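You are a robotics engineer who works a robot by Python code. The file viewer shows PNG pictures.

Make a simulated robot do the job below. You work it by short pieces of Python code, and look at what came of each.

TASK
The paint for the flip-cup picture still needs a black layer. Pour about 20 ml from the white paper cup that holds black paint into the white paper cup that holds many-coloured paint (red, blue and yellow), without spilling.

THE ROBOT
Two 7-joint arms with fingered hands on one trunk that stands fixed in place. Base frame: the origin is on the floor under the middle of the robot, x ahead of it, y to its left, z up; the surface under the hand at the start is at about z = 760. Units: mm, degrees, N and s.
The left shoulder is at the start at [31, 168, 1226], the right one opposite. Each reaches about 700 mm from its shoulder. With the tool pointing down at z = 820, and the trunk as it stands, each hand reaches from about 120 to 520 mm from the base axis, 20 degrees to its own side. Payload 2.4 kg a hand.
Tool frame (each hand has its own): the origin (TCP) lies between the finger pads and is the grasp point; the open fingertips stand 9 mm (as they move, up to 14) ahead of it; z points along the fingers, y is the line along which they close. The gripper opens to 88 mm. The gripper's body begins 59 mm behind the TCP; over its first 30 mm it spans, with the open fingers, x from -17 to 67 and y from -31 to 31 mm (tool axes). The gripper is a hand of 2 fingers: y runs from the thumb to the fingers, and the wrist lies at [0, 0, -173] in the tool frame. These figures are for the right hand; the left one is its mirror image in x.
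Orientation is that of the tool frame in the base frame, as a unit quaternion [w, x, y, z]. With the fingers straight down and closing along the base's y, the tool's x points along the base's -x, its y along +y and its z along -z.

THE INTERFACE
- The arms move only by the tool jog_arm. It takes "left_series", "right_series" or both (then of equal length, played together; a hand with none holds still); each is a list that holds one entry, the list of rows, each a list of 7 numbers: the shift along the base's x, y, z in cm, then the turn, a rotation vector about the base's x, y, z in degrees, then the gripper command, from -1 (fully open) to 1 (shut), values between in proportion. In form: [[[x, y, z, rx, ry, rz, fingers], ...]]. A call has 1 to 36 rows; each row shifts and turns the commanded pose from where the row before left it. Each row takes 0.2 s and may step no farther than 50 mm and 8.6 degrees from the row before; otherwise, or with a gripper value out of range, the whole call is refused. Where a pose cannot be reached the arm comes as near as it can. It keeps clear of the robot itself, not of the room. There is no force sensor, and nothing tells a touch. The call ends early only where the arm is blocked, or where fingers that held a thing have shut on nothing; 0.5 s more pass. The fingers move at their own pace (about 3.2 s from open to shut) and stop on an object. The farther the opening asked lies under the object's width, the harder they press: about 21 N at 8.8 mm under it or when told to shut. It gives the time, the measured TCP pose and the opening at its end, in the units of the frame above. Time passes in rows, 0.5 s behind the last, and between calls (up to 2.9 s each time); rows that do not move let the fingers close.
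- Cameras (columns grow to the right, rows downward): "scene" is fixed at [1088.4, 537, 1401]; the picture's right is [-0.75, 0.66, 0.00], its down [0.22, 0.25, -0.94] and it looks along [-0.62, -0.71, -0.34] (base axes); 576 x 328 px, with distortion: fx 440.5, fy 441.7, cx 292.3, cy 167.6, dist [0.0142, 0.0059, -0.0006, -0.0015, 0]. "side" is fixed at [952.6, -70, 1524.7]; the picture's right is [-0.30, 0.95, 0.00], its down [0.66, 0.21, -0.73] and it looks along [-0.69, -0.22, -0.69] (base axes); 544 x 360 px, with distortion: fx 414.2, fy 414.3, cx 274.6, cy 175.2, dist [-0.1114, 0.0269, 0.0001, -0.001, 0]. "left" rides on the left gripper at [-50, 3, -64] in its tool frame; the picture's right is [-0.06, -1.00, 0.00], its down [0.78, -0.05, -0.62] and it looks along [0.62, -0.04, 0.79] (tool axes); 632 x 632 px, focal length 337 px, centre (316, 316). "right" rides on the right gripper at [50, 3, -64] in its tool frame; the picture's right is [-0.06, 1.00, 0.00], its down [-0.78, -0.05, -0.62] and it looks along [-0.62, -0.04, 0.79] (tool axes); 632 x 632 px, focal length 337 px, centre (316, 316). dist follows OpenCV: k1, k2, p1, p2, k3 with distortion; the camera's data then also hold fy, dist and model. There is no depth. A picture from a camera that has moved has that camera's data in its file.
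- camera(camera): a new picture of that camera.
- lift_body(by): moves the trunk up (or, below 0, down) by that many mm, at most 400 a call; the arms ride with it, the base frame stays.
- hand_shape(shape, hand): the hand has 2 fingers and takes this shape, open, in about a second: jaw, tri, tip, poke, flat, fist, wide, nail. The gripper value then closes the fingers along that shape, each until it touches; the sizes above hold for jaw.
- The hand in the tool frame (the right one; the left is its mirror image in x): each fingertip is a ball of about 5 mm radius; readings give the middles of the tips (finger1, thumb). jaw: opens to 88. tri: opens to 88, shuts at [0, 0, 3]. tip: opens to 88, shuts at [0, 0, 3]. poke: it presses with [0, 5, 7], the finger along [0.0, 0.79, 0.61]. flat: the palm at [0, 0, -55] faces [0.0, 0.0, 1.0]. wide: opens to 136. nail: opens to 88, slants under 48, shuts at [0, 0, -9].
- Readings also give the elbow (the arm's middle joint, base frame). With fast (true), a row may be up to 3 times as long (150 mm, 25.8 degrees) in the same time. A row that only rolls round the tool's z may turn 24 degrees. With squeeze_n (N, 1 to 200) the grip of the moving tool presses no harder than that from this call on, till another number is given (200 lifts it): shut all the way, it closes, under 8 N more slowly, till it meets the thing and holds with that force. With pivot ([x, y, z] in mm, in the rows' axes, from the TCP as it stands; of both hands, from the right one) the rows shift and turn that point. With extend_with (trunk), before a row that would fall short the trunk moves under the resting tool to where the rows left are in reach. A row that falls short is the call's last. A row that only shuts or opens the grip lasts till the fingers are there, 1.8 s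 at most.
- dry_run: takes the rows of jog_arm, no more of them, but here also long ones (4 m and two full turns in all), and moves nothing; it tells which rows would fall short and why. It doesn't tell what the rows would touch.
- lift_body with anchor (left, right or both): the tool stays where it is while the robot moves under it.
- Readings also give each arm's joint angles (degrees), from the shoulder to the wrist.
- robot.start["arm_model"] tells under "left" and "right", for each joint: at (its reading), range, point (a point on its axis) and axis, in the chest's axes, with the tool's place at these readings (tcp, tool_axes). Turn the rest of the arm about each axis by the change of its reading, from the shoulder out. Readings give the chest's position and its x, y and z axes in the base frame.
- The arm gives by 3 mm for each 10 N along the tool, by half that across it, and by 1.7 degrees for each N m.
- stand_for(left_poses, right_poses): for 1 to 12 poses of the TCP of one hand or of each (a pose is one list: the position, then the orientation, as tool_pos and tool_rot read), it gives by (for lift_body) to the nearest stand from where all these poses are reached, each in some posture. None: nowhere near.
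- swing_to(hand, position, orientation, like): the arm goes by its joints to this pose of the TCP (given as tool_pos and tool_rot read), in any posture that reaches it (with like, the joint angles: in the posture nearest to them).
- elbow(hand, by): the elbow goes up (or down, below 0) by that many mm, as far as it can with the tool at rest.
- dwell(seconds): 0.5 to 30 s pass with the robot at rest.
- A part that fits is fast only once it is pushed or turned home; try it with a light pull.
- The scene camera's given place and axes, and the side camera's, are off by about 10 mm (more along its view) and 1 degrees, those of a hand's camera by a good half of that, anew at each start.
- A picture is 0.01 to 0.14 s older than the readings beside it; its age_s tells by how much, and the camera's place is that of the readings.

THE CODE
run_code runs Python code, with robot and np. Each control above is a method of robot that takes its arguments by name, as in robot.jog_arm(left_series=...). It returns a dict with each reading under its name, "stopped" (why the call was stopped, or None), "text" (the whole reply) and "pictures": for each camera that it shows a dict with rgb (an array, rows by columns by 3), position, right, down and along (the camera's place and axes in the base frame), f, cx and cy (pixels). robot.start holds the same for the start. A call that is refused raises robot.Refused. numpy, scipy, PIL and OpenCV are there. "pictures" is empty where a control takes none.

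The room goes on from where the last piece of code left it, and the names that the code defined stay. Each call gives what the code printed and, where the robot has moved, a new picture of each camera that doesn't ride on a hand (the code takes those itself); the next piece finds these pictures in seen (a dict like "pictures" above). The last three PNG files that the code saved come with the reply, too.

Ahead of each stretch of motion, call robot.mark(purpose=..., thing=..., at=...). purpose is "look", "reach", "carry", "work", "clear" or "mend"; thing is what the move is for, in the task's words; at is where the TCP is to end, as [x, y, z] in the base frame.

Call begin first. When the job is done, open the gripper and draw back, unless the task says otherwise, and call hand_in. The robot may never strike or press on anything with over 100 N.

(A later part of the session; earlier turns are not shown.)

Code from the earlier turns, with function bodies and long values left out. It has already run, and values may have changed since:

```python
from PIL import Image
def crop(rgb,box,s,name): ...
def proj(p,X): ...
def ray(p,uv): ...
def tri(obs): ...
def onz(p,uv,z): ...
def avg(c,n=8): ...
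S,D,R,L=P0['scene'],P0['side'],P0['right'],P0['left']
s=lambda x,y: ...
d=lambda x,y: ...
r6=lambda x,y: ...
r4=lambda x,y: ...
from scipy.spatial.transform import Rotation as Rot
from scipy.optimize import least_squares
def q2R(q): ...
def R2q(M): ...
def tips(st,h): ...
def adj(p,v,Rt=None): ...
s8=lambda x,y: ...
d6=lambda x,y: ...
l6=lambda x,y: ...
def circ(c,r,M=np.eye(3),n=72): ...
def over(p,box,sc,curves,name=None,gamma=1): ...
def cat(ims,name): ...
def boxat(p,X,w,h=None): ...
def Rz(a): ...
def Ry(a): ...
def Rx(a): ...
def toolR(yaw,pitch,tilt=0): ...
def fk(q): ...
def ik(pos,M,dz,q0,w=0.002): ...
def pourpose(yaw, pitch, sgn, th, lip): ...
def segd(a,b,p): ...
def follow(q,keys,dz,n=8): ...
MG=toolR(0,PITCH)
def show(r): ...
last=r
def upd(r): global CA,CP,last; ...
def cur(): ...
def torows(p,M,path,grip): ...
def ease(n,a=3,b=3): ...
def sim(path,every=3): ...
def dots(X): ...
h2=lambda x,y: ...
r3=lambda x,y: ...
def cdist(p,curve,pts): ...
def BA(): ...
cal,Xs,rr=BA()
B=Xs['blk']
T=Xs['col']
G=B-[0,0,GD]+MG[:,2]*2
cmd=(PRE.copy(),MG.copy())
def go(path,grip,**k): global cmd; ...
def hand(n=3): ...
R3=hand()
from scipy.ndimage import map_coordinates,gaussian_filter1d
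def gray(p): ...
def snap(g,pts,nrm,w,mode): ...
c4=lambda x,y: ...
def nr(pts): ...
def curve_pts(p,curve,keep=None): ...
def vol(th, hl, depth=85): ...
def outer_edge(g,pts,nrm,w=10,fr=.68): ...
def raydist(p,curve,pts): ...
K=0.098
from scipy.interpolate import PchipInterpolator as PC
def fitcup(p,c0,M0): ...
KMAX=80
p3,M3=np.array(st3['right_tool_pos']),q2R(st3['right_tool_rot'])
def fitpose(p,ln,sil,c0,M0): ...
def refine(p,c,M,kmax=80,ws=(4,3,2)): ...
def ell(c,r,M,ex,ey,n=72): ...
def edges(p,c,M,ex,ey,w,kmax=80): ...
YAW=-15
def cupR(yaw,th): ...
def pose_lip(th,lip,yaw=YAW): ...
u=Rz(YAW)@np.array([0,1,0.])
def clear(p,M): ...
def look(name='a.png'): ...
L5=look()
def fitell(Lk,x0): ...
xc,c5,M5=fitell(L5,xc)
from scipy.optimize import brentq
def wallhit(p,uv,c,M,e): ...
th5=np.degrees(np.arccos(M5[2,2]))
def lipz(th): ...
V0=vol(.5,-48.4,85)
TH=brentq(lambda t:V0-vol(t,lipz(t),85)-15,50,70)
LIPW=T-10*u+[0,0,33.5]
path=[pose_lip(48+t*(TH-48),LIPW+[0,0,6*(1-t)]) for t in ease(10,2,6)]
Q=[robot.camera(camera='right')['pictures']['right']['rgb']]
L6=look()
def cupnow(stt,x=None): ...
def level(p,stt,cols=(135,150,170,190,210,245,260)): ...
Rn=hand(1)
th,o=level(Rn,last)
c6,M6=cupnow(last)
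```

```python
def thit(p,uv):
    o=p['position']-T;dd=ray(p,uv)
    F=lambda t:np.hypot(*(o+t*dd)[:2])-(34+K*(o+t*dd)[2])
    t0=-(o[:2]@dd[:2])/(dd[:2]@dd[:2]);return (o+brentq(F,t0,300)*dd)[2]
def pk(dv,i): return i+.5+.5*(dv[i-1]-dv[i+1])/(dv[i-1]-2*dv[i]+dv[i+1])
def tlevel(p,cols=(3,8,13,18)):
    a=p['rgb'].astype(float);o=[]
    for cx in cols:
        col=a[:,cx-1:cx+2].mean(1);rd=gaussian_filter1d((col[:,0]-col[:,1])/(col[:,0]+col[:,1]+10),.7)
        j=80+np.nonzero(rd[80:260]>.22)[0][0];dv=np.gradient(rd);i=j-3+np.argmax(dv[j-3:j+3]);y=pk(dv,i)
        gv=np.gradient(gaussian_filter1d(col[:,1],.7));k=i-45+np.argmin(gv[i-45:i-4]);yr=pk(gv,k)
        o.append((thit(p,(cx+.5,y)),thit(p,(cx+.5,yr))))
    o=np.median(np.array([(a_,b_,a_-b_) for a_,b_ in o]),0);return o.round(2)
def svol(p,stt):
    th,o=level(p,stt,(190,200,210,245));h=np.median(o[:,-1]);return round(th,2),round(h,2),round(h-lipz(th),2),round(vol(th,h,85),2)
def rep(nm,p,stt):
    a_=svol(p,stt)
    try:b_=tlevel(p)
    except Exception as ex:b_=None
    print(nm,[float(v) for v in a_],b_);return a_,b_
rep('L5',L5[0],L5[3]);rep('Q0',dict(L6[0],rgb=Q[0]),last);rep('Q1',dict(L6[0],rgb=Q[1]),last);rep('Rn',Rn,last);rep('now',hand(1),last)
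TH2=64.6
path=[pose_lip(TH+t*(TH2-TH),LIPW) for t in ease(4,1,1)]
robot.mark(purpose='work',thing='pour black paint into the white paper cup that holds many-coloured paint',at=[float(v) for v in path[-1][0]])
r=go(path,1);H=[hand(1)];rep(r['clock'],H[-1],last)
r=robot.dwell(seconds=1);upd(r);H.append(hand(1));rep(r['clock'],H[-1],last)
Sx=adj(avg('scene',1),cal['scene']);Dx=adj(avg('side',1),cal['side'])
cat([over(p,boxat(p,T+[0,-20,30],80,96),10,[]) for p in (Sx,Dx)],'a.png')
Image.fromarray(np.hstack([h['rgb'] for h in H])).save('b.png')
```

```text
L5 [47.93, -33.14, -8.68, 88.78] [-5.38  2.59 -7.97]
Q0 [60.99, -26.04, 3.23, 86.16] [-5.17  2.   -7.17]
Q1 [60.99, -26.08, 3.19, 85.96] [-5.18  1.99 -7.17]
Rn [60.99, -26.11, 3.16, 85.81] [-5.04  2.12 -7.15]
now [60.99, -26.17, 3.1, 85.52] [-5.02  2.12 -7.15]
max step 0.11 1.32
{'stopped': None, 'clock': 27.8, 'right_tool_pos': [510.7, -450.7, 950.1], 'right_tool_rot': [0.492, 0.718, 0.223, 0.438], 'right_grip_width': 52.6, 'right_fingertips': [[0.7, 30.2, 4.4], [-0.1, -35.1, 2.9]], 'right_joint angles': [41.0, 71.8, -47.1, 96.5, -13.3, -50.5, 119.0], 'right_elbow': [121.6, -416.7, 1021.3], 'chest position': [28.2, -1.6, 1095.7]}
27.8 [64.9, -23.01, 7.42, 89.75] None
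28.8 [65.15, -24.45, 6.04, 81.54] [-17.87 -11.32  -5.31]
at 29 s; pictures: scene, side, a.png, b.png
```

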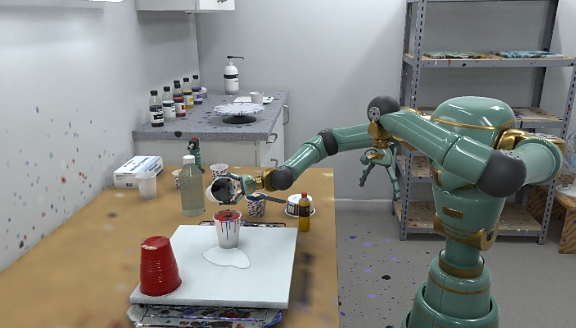

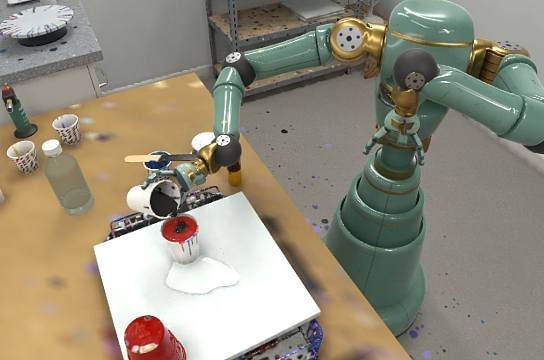

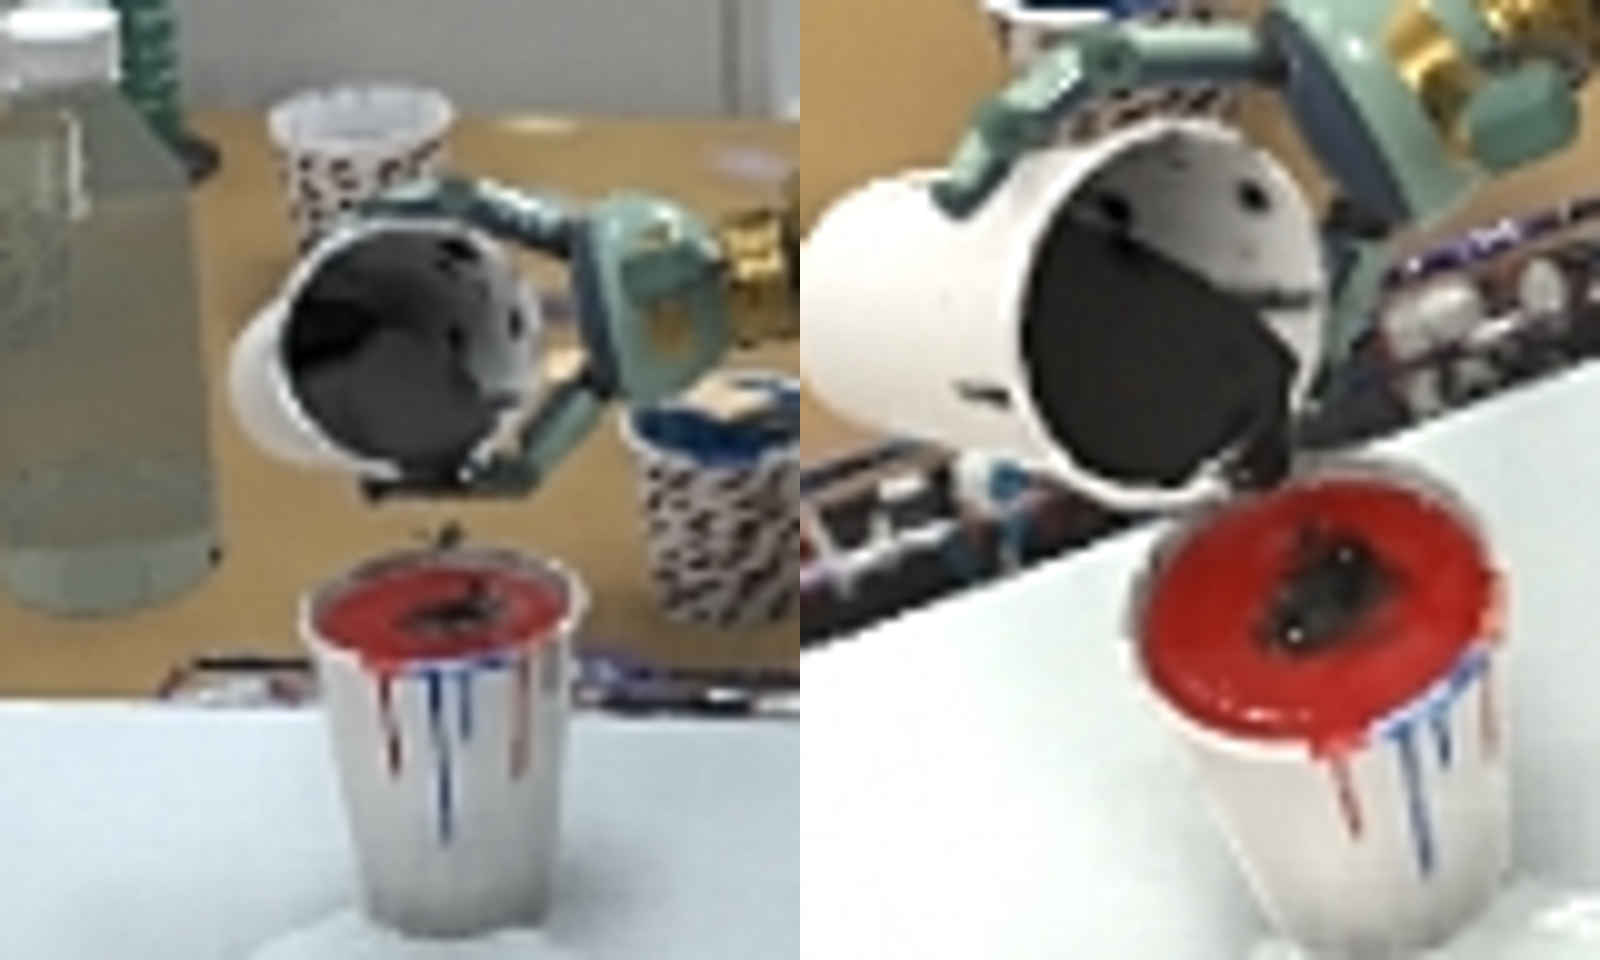

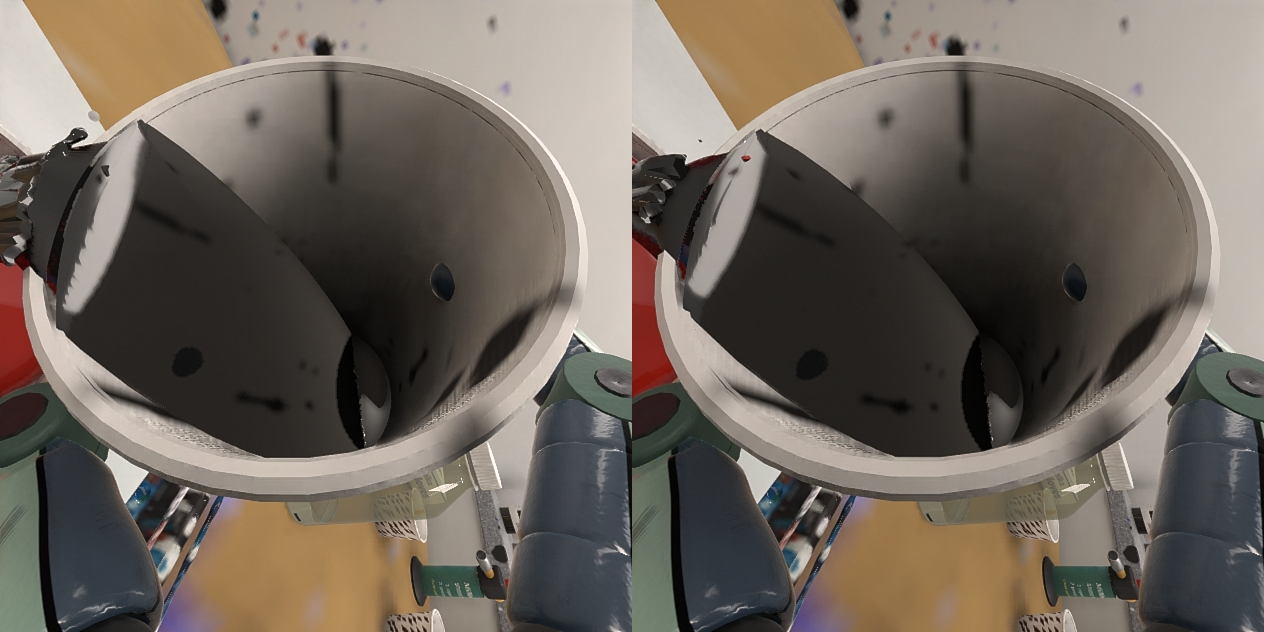

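```python
H.append(hand(1));rep('now',H[-1],last)
Sx2=adj(avg('scene',1),cal['scene']);Dx2=adj(avg('side',1),cal['side'])
for h in H: print(level(h,last,(150,170,190,210,245,260))[1][:,-1].round(2))
def flevel(p,angs=np.arange(-40,41,10),sel=None):
    # level of the target from the far paint edge in a fixed camera
    v=T-p['position'];a0=np.arctan2(v[1],v[0]);a=p['rgb'].astype(float);ch=a[...,0]-a[...,1];o=[]
    z=np.arange(4,-18,-.1)
    for an_ in np.radians(angs):
        X=T+np.stack([(34+K*z)*np.cos(a0+an_),(34+K*z)*np.sin(a0+an_),z],1);uv=proj(p,X)
        w=map_coordinates(ch,[uv[:,1]-.5,uv[:,0]-.5],order=1);thr=(w[:10].mean()+np.percentile(w,90))/2
        o.append(z[np.nonzero(w>thr)[0][0]])
    return np.round(o,1)
for nm,pp in [('L5',L5[1:3]),('L6',L6[1:3]),('28.8',(Sx,Dx)),('now',(Sx2,Dx2))]:
    for p in pp: o=flevel(p);print(nm,o,np.median(o))
cat([over(p,boxat(p,T,40,40),14,[]) for p in (L6[1],Sx,Sx2)],'a.png')
cat([over(p,boxat(p,T,48,48),12,[]) for p in (L6[2],Dx,Dx2)],'b.png')
cat([over(p,(0,100,160,300),5,[]) for p in (Rn,H[-1])],'c.png')
```

```text
now [65.15, -25.61, 4.88, 75.66] [-0.3   2.65 -2.96]
[-31.11 -23.06 -22.97 -22.89 -22.72 -22.46]
[-24.65 -24.52 -24.48 -24.44 -24.18 -23.98]
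[-25.78 -25.71 -25.67 -25.62 -25.33 -25.15]
L5 [ -8.4 -12.5 -13.4 -12.2 -11.2  -9.5  -8.6  -6.9  -5.7] -9.5
L5 [ -6.   -6.   -3.8  -2.7 -14.6 -14.2 -13.   -5.8  -5.8] -6.0
L6 [-6.3 -7.  -7.7 -7.8 -7.4 -7.5 -7.7 -7.1 -6.4] -7.4
L6 [-6.5 -5.8 -5.4 -6.5 -7.  -7.1 -6.6 -6.1 -6.2] -6.5
28.8 [-5.  -3.4 -3.4 -3.3 -3.  -2.9 -3.2 -3.6 -4.1] -3.4
28.8 [-4.7 -4.2 -3.6 -3.1 -3.1 -3.5 -3.4 -3.4 -3.2] -3.4
now [-5.8 -5.4 -3.2 -2.5 -2.3 -1.8 -1.5 -2.5 -2.5] -2.5
now [-3.1 -4.6 -3.3 -2.6 -3.3 -4.1 -4.7 -3.3 -2. ] -3.3
at 32 s; pictures: a.png, b.png, c.png
```

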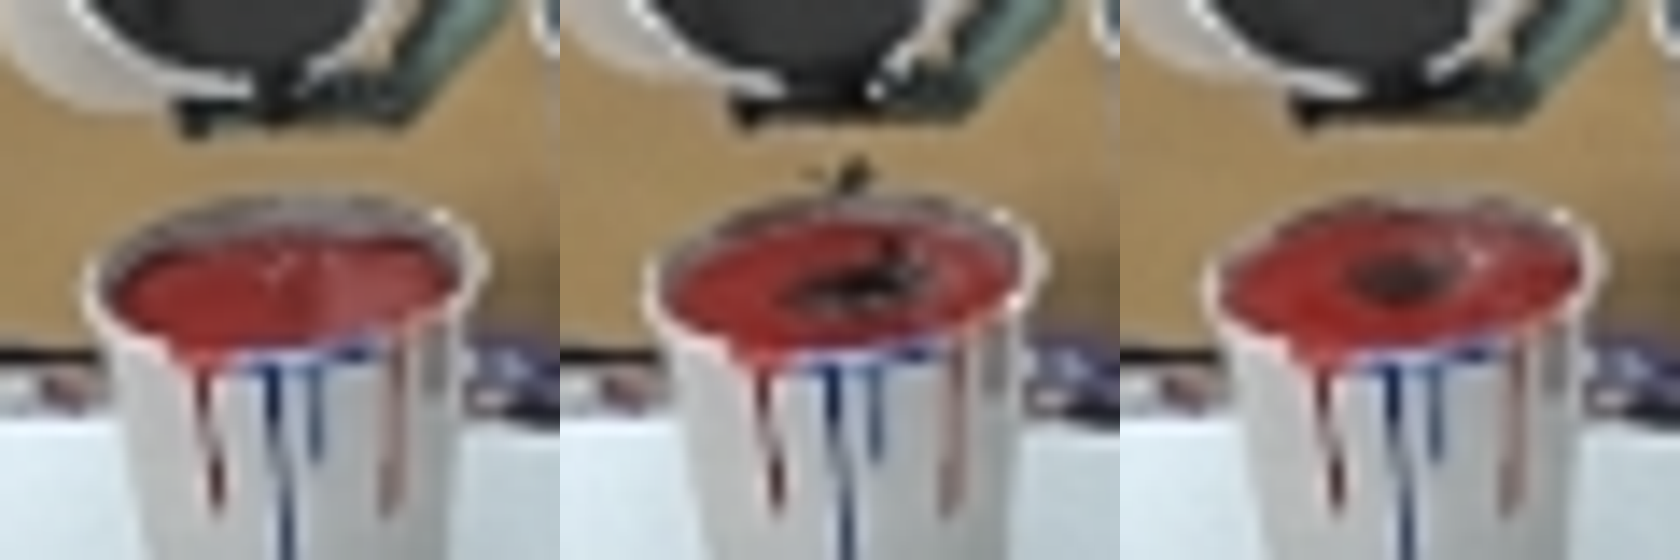

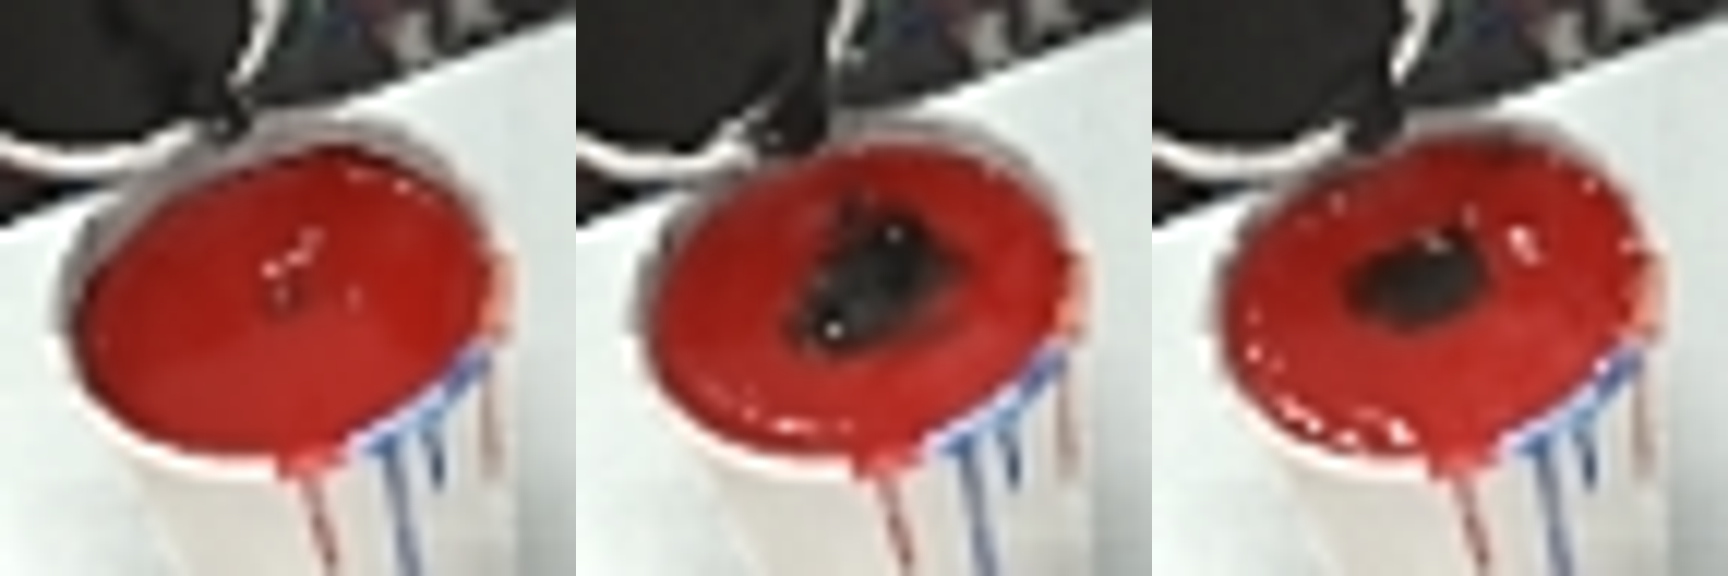

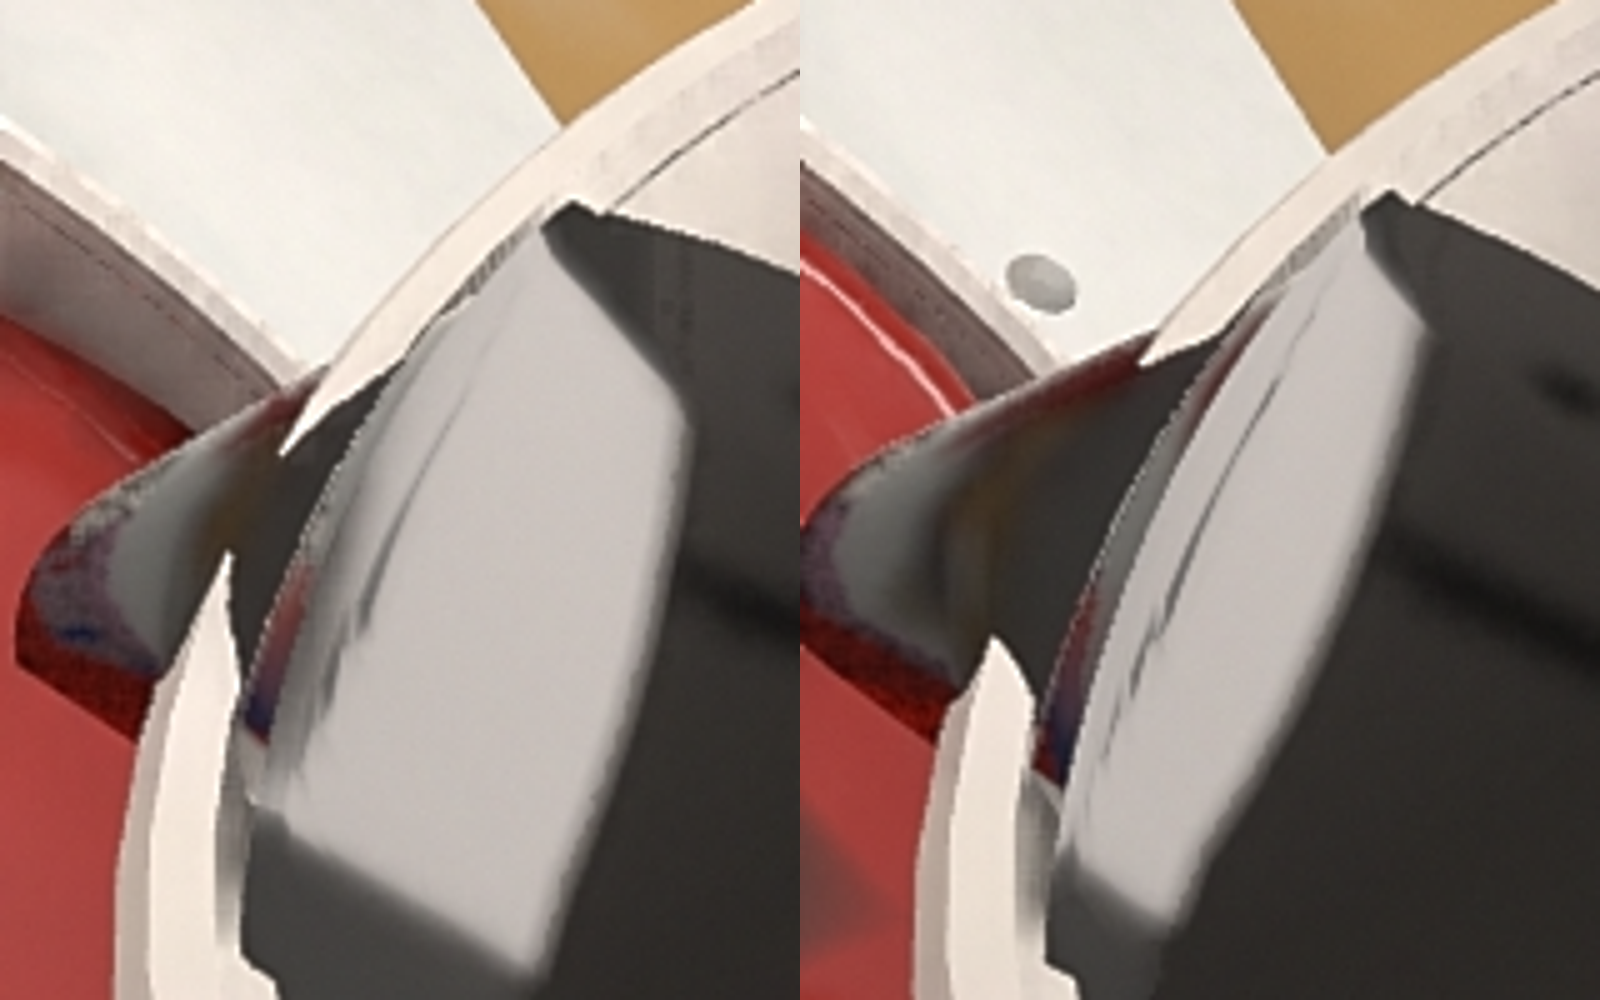

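```python
H.append(hand(1));rep('now',H[-1],last)
path=[pose_lip(TH2+t*(48-TH2),LIPW+[0,0,6*t]) for t in ease(7,1,3)]
robot.mark(purpose='work',thing='pour black paint into the white paper cup that holds many-coloured paint',at=[float(v) for v in path[-1][0]])
r=go(path,1)
L7=look();rep('L7',L7[0],last);rep('L5',L5[0],L5[3])
for p in L7[1:3]: o=flevel(p);print(o,np.median(o))
```

```text
now [65.15, -25.78, 4.71, 74.8] [ 0.02  2.65 -2.63]
max step 0.17 3.32
{'stopped': None, 'clock': 36.3, 'right_tool_pos': [510.2, -454.6, 943.4], 'right_tool_rot': [0.398, 0.763, 0.141, 0.489], 'right_grip_width': 52.6, 'right_fingertips': [[0.7, 30.2, 4.4], [-0.1, -35.1, 2.9]], 'right_joint angles': [38.0, 72.9, -43.0, 95.9, -6.6, -45.6, 129.8], 'right_elbow': [113.8, -420.3, 1022.6], 'chest position': [28.2, -1.6, 1095.7]}
lip-T [ -1.8 -10.   38.6] tilt 48.21
L7 [48.6, -37.69, -12.96, 69.0] None
L5 [47.93, -33.14, -8.68, 88.78] [-5.38  2.59 -7.97]
[  4.    4.    4.    4.  -15.3 -15.1   4.    4.    4. ] 4.0
[ 2.1  2.3  2.6 -0.7 -2.8 -4.3 -0.8 -2.9 -0.6] -0.7
at 36 s; pictures: scene, side, a.png, b.png
```

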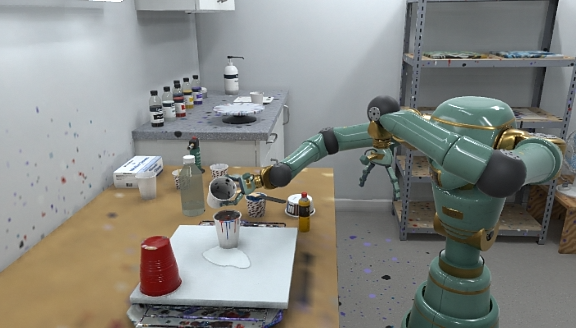

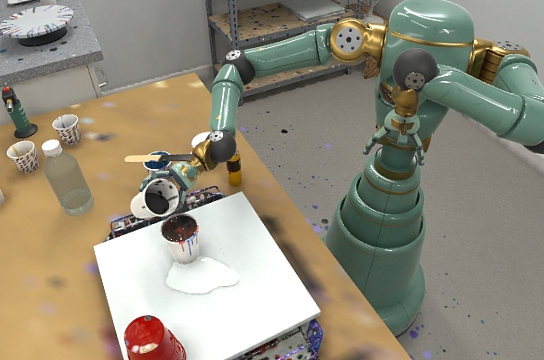

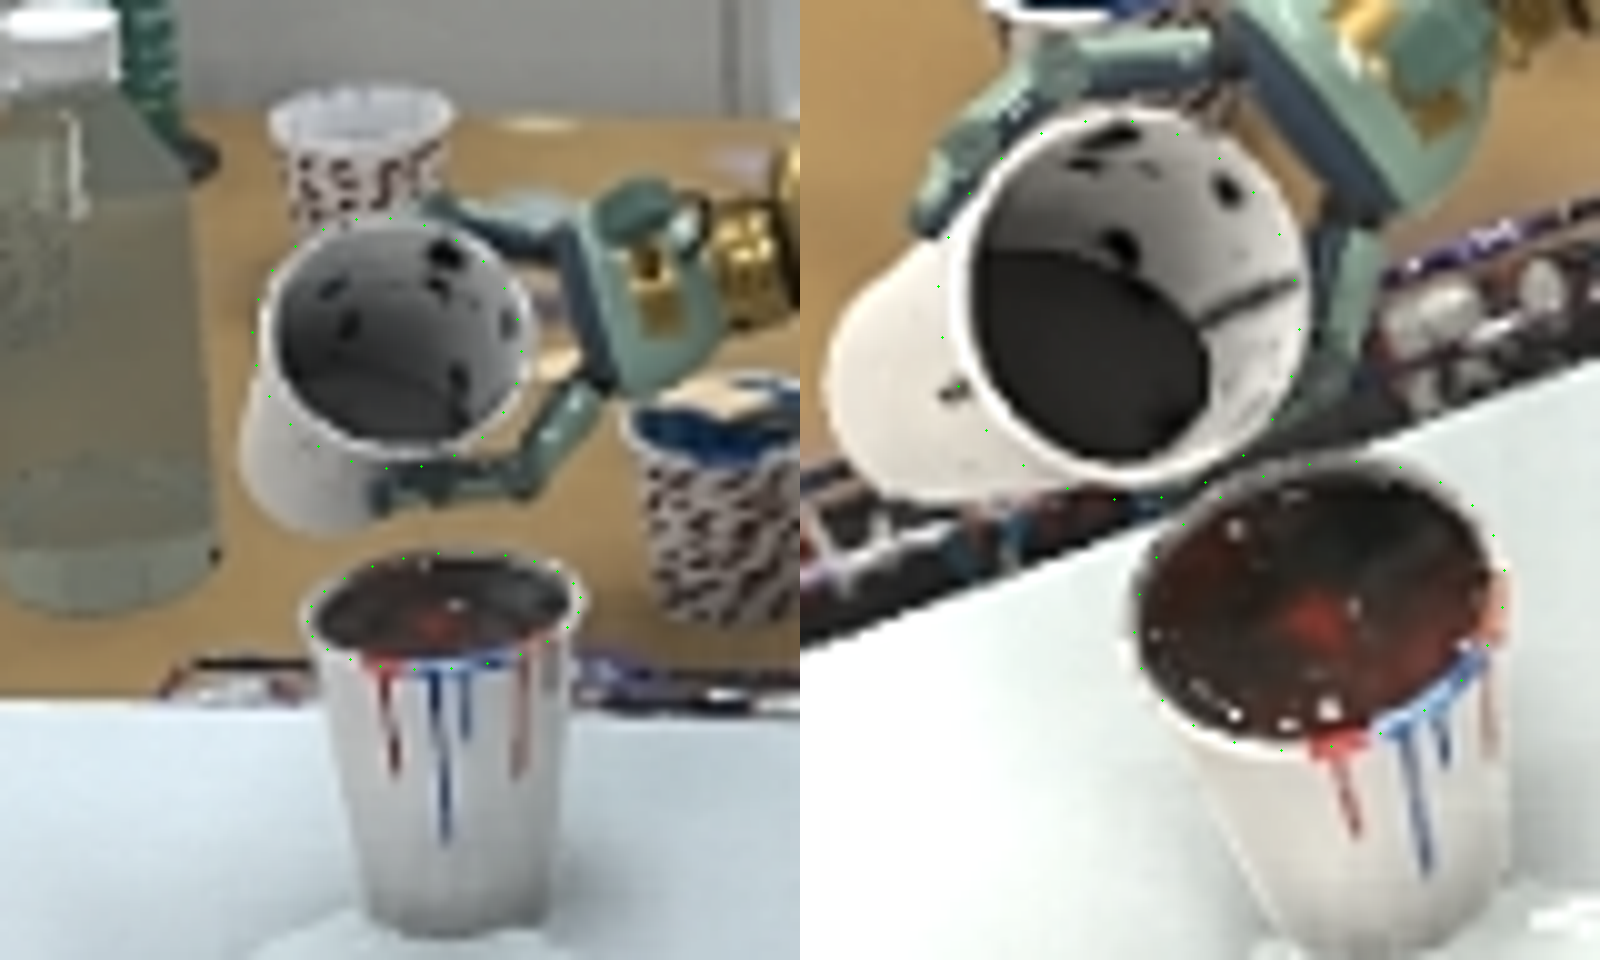

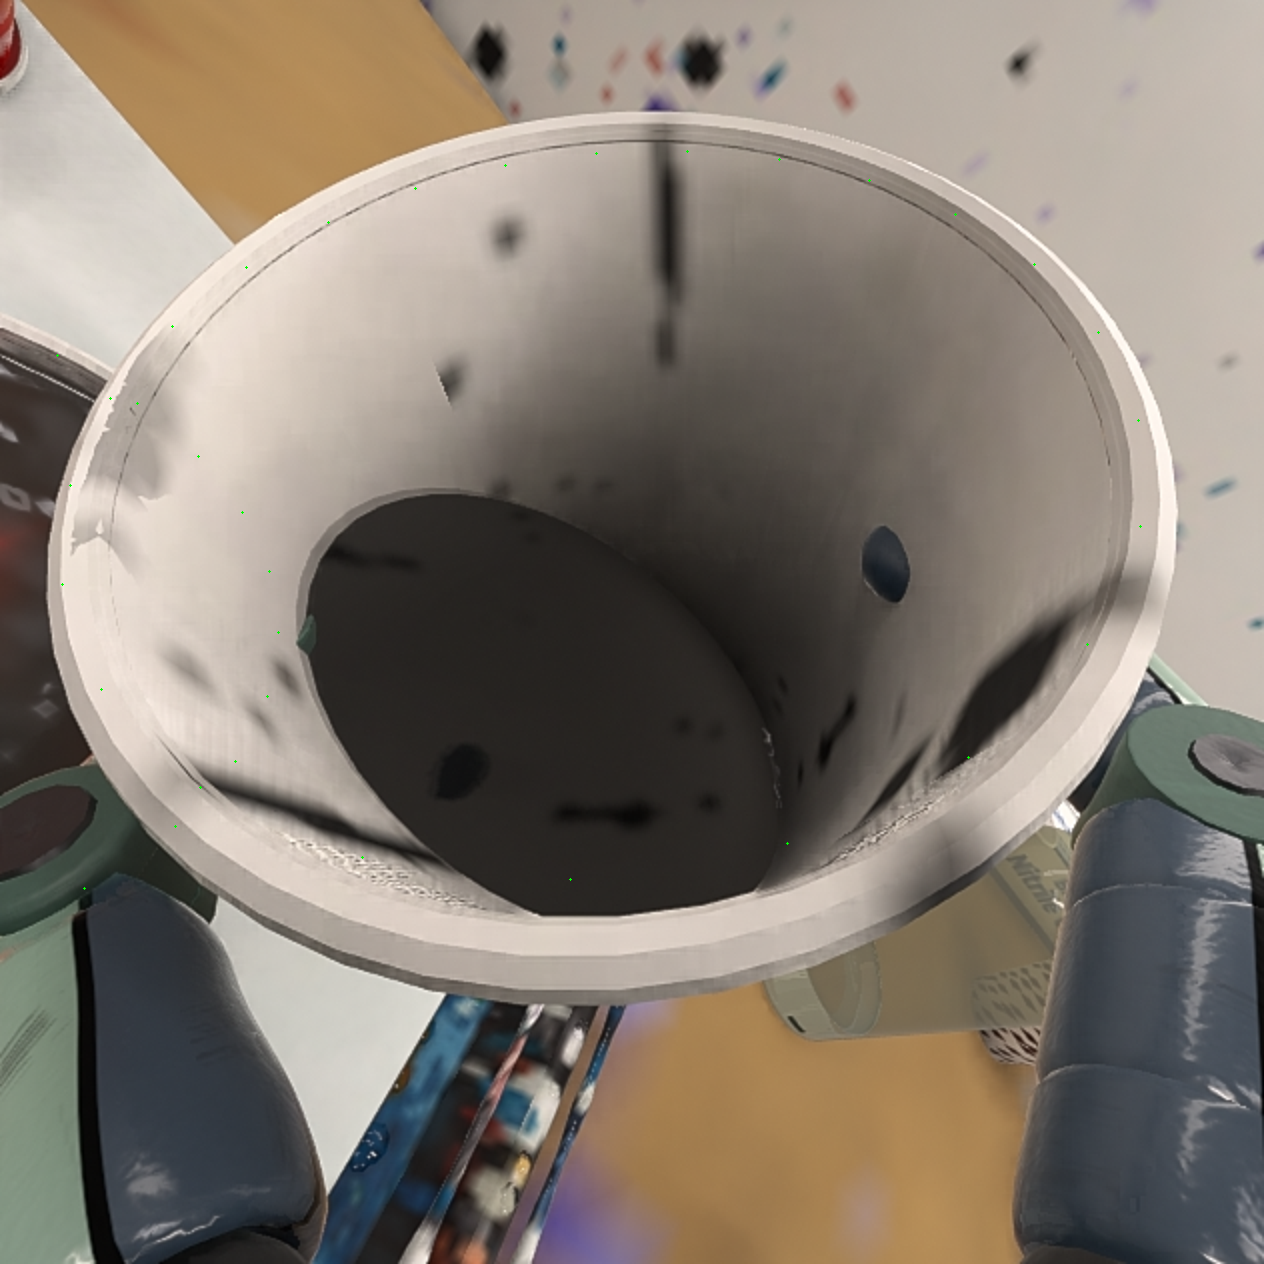

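```python
R8=hand();a_,_=rep('L8',R8,last);poured=88.78-a_[3];print('poured',poured)
cat([over(p,(0,140,70,230),8,[]) for p in (L5[0],R8)],'c.png')
assert 17<poured<24
GS=np.array([B[0]+2.0,B[1]-2.3,G[2]+0.9])
sp=PC([0,.14,.36,.61,.85,1],np.array([np.r_[cmd[0],YAW,48],[518,-438,978,-14,29],[552,-368,987,-10,8],[603,-275,972,-3,0],np.r_[GS+[-1,-2,42],0,0],np.r_[GS,0,0]]))
path=[(sp(t)[:3],cupR(*sp(t)[3:])@MG) for t in ease(30,5,6)]
cl=[round(clear(*q)) for q in path];print(cl);assert min(cl)>=10
robot.mark(purpose='carry',thing='white paper cup that holds black paint',at=[float(v) for v in GS])
r=go(path,1)
R9=hand();S9=adj(avg('scene',3),cal['scene']);D9=adj(avg('side',3),cal['side'])
x9,c9,M9=fitell((R9,0,0,last),xc);print(c9,c9-B)
cv=[(circ(B,36,n=36),'lime'),(circ(B-[0,0,88.8],26,n=36),'red')]
cat([over(R9,(0,0,632,632),1,[])]+[over(p,boxat(p,B-[0,0,35],76,84),8,cv) for p in (S9,D9)],'a.png')
```

```text
L8 [48.6, -37.8, -13.06, 68.6] [-0.7   2.33 -3.05]
poured 20.180000000000007
[14, 17, 20, 21, 19, 14, 15, 18, 20, 23, 26, 28, 28, 36, 51, 67, 81, 87, 89, 92, 93, 95, 95, 95, 95, 94, 93, 92, 92, 92]
max step 1.96 4.93
{'stopped': None, 'clock': 45.6, 'right_tool_pos': [625.4, -231.9, 868.1], 'right_tool_rot': [0.001, 0.809, 0.0, 0.588], 'right_grip_width': 52.7, 'right_fingertips': [[0.7, 30.2, 4.4], [-0.2, -33.1, 3.3]], 'right_joint angles': [47.4, 33.8, -41.2, 73.5, 2.8, -29.3, 138.8], 'right_elbow': [218.0, -303.0, 932.3], 'chest position': [29.6, 0.4, 1095.1]}
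fit [ 3.178  1.184 32.248  1.108 10.487  0.243] 7.7
[ 628.56746033 -230.66761966  900.34729724] [ 5.80399765 -0.86100457  3.76011957]
at 46 s; pictures: scene, side, c.png, a.png
```

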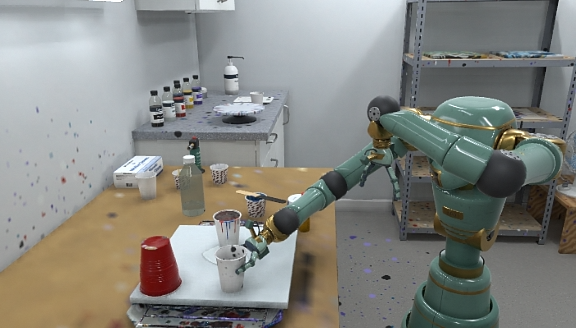

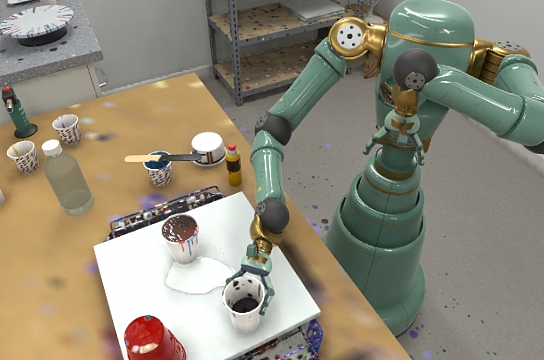

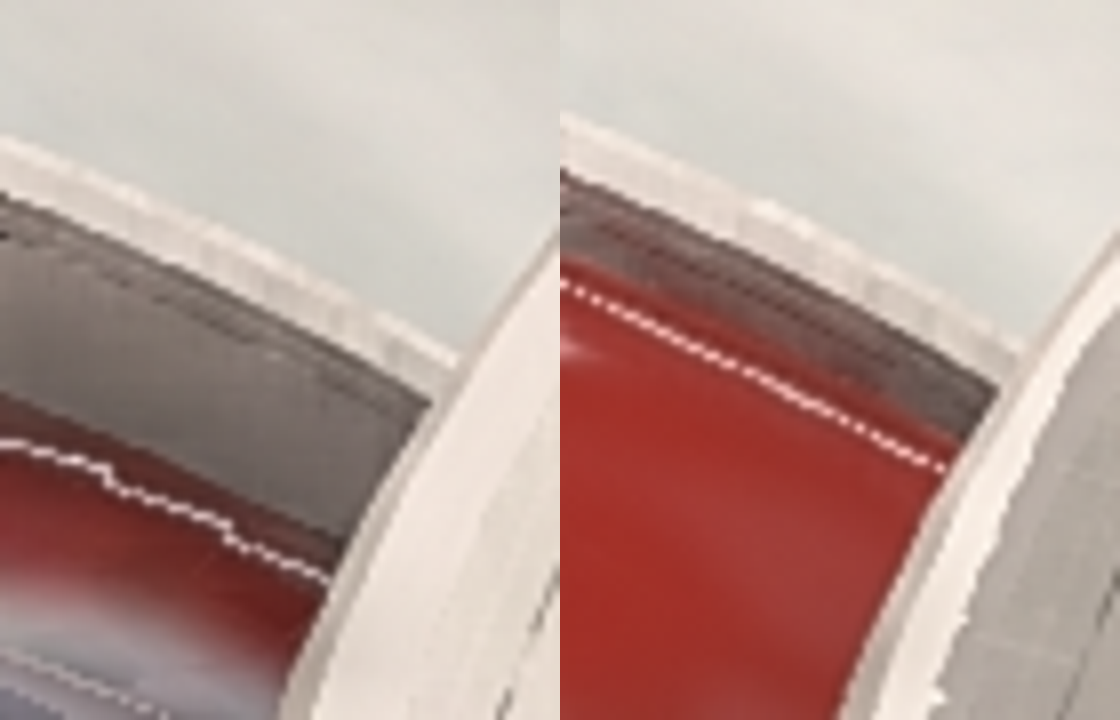

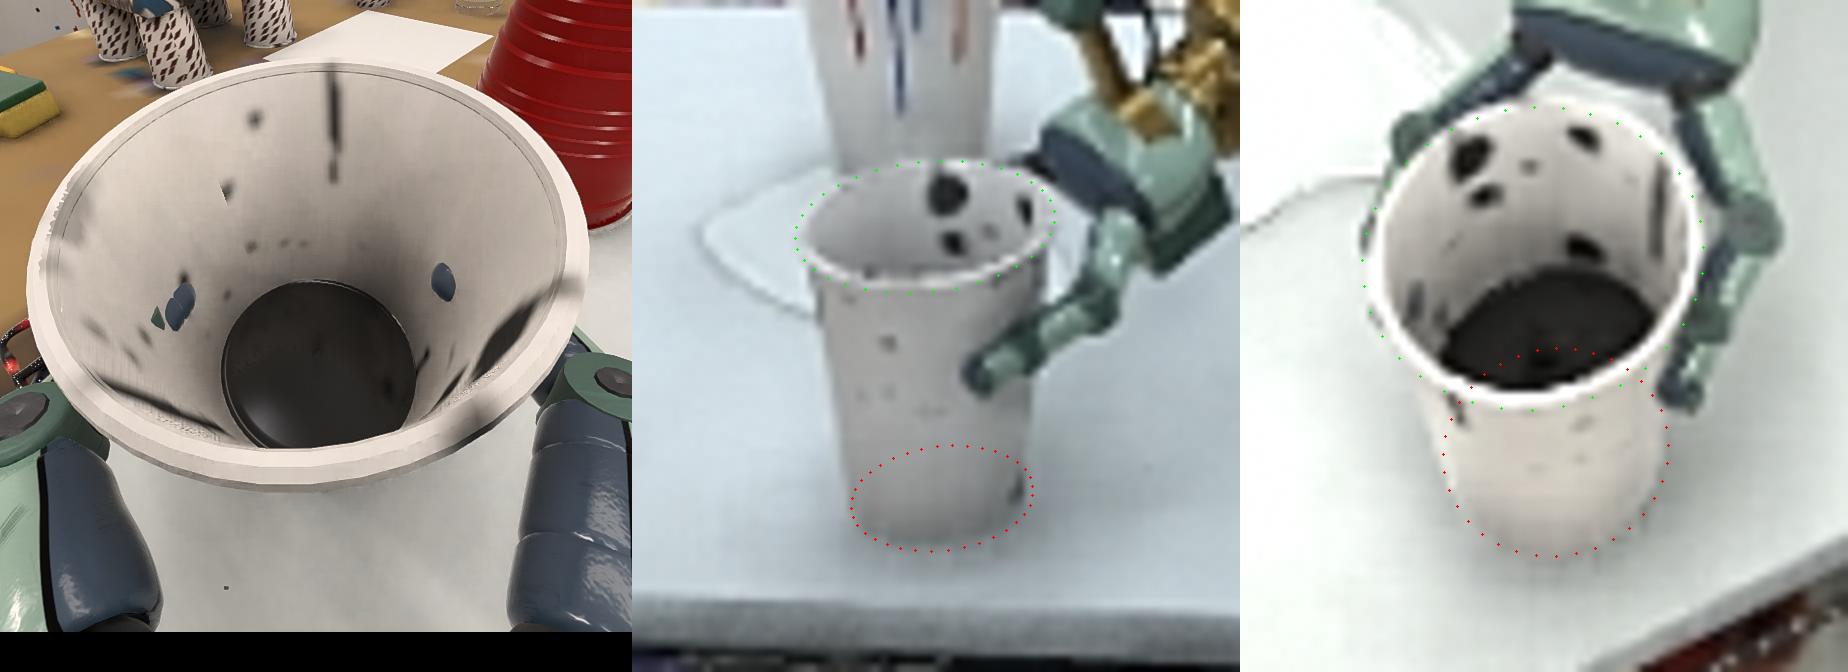

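```python
X,h=wallhit(R9,(318,279.5),B+[0,0,0],np.eye(3),.045);X0_,h0=wallhit(R3,(322,259),p3+[-.85,1.2,29.15],np.eye(3),.023)
print(h0,h,'ml',vol(.5,h0-.7)-vol(.5,h-.7))
END=GS+[-135,0,85]
robot.mark(purpose='clear',thing='white paper cup that holds black paint',at=[float(v) for v in END])
sp=PC([0,.4,1],np.array([GS,GS-MG[:,2]*62,END]))
path=[(GS,MG)]+[(sp(t),MG) for t in ease(9,3,3)]
r=go(path,-1)
Re=hand();Se=adj(avg('scene',3),cal['scene']);De=adj(avg('side',3),cal['side'])
cat([over(p,(120,180,330,328),4,[]) for p in (S,Se)],'a.png')
cat([over(p,(90,130,330,360),4,[]) for p in (D,De)],'b.png')
Image.fromarray(Re['rgb']).save('c.png')
```

```text
-47.965285643080676 -55.06124426552876 ml 18.598297266879314
max step 2.79 0.0
{'stopped': None, 'clock': 48.9, 'right_tool_pos': [488.4, -233.3, 953.9], 'right_tool_rot': [0.0, 0.809, 0.0, 0.588], 'right_grip_width': 87.9, 'right_fingertips': [[0.6, 49.3, 3.4], [-0.6, -48.5, 3.5]], 'right_joint angles': [30.7, 58.0, -31.3, 123.4, 7.7, -55.0, 148.3], 'right_elbow': [131.1, -387.9, 963.2], 'chest position': [27.6, -2.3, 1095.3]}
at 49 s; pictures: scene, side, a.png, b.png, c.png
```

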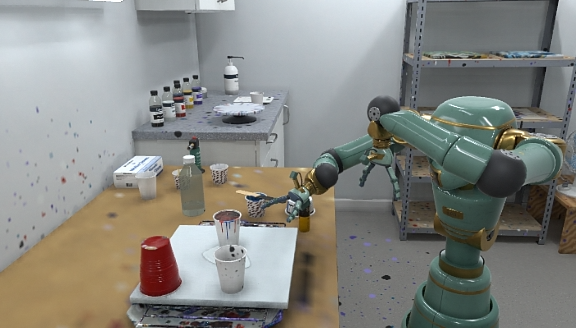

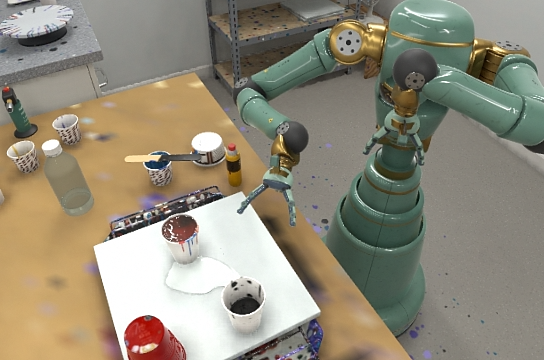

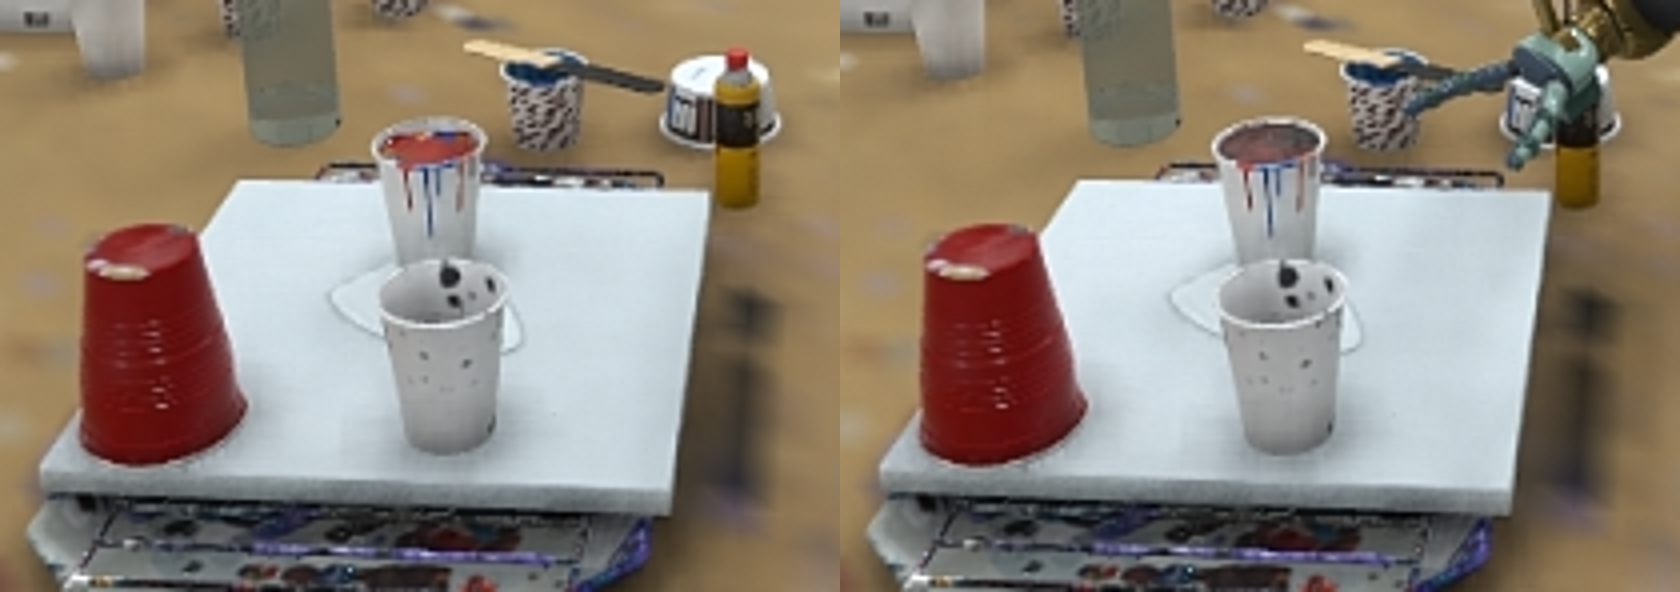

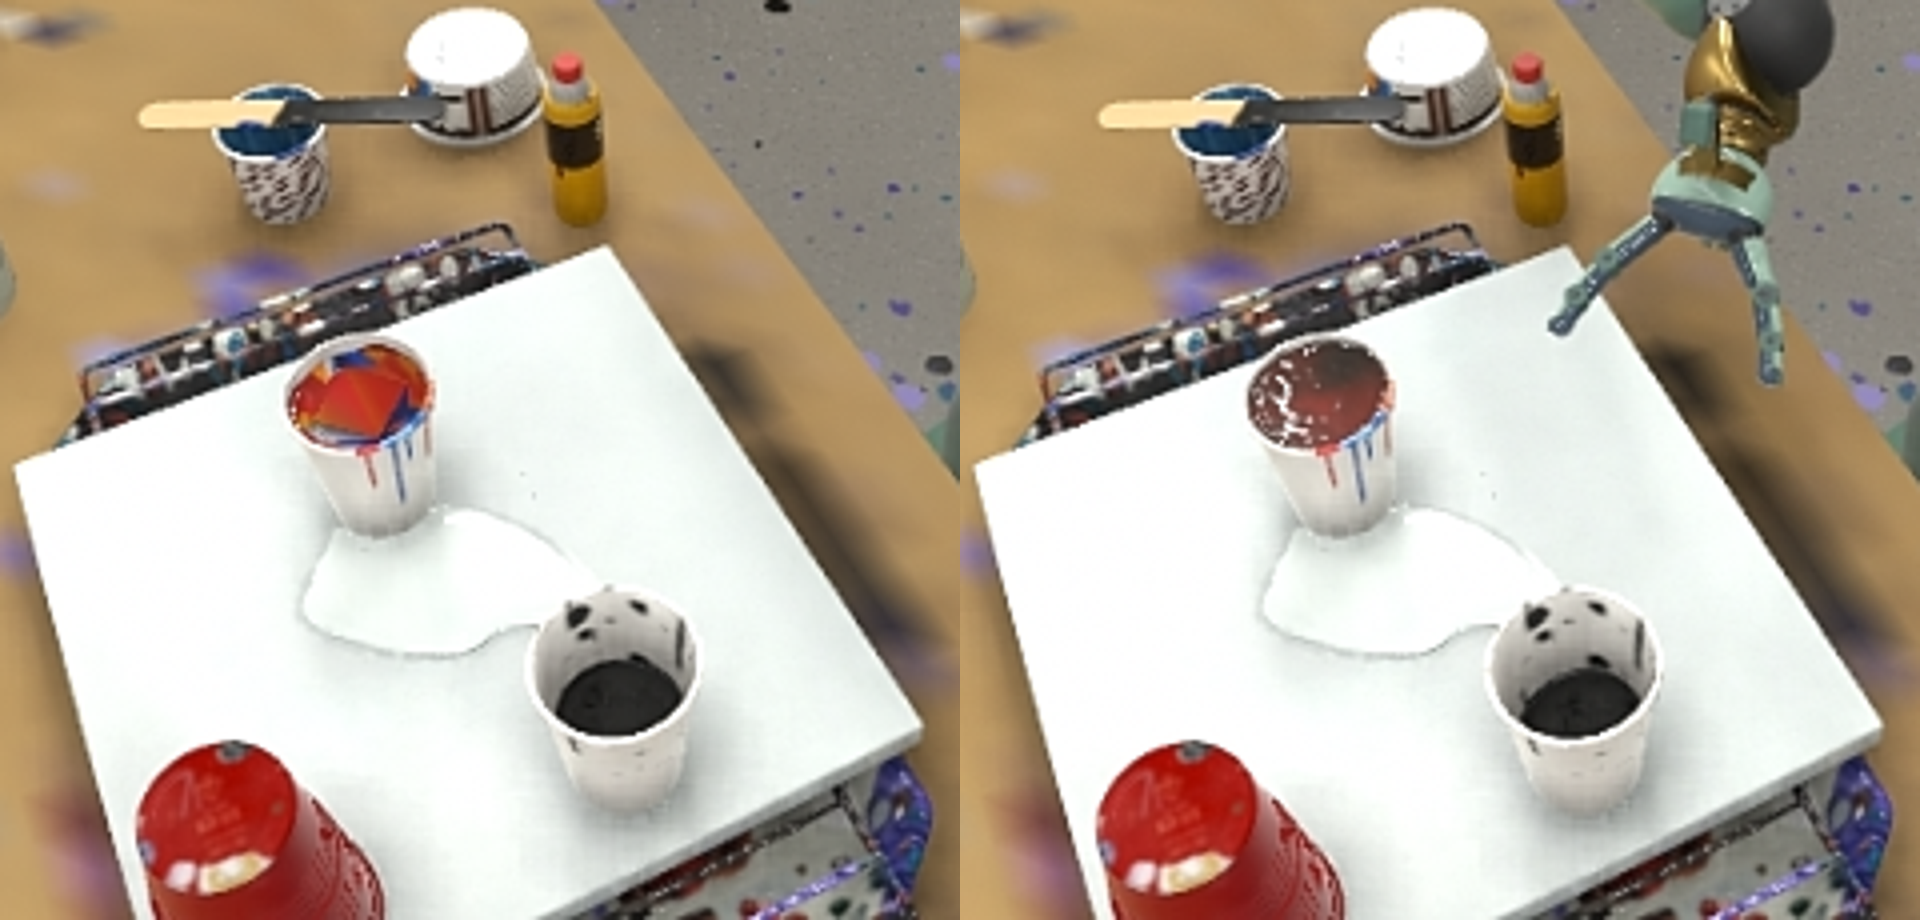

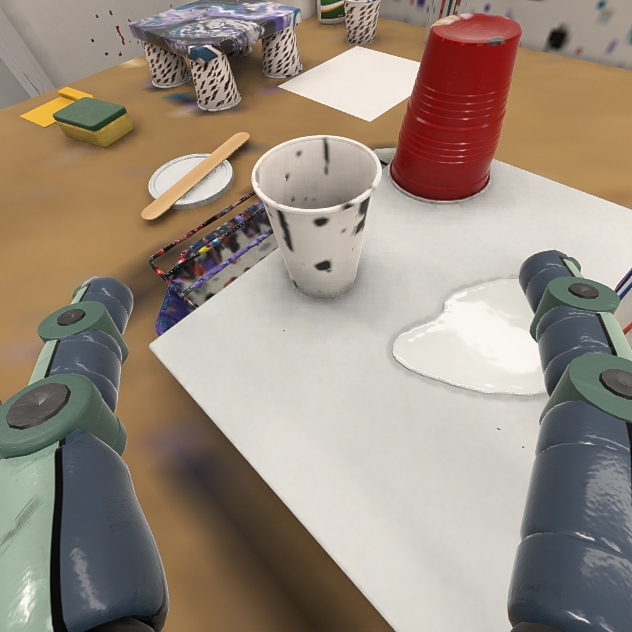

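Request:
hand_in()

```text
Handed in.
```

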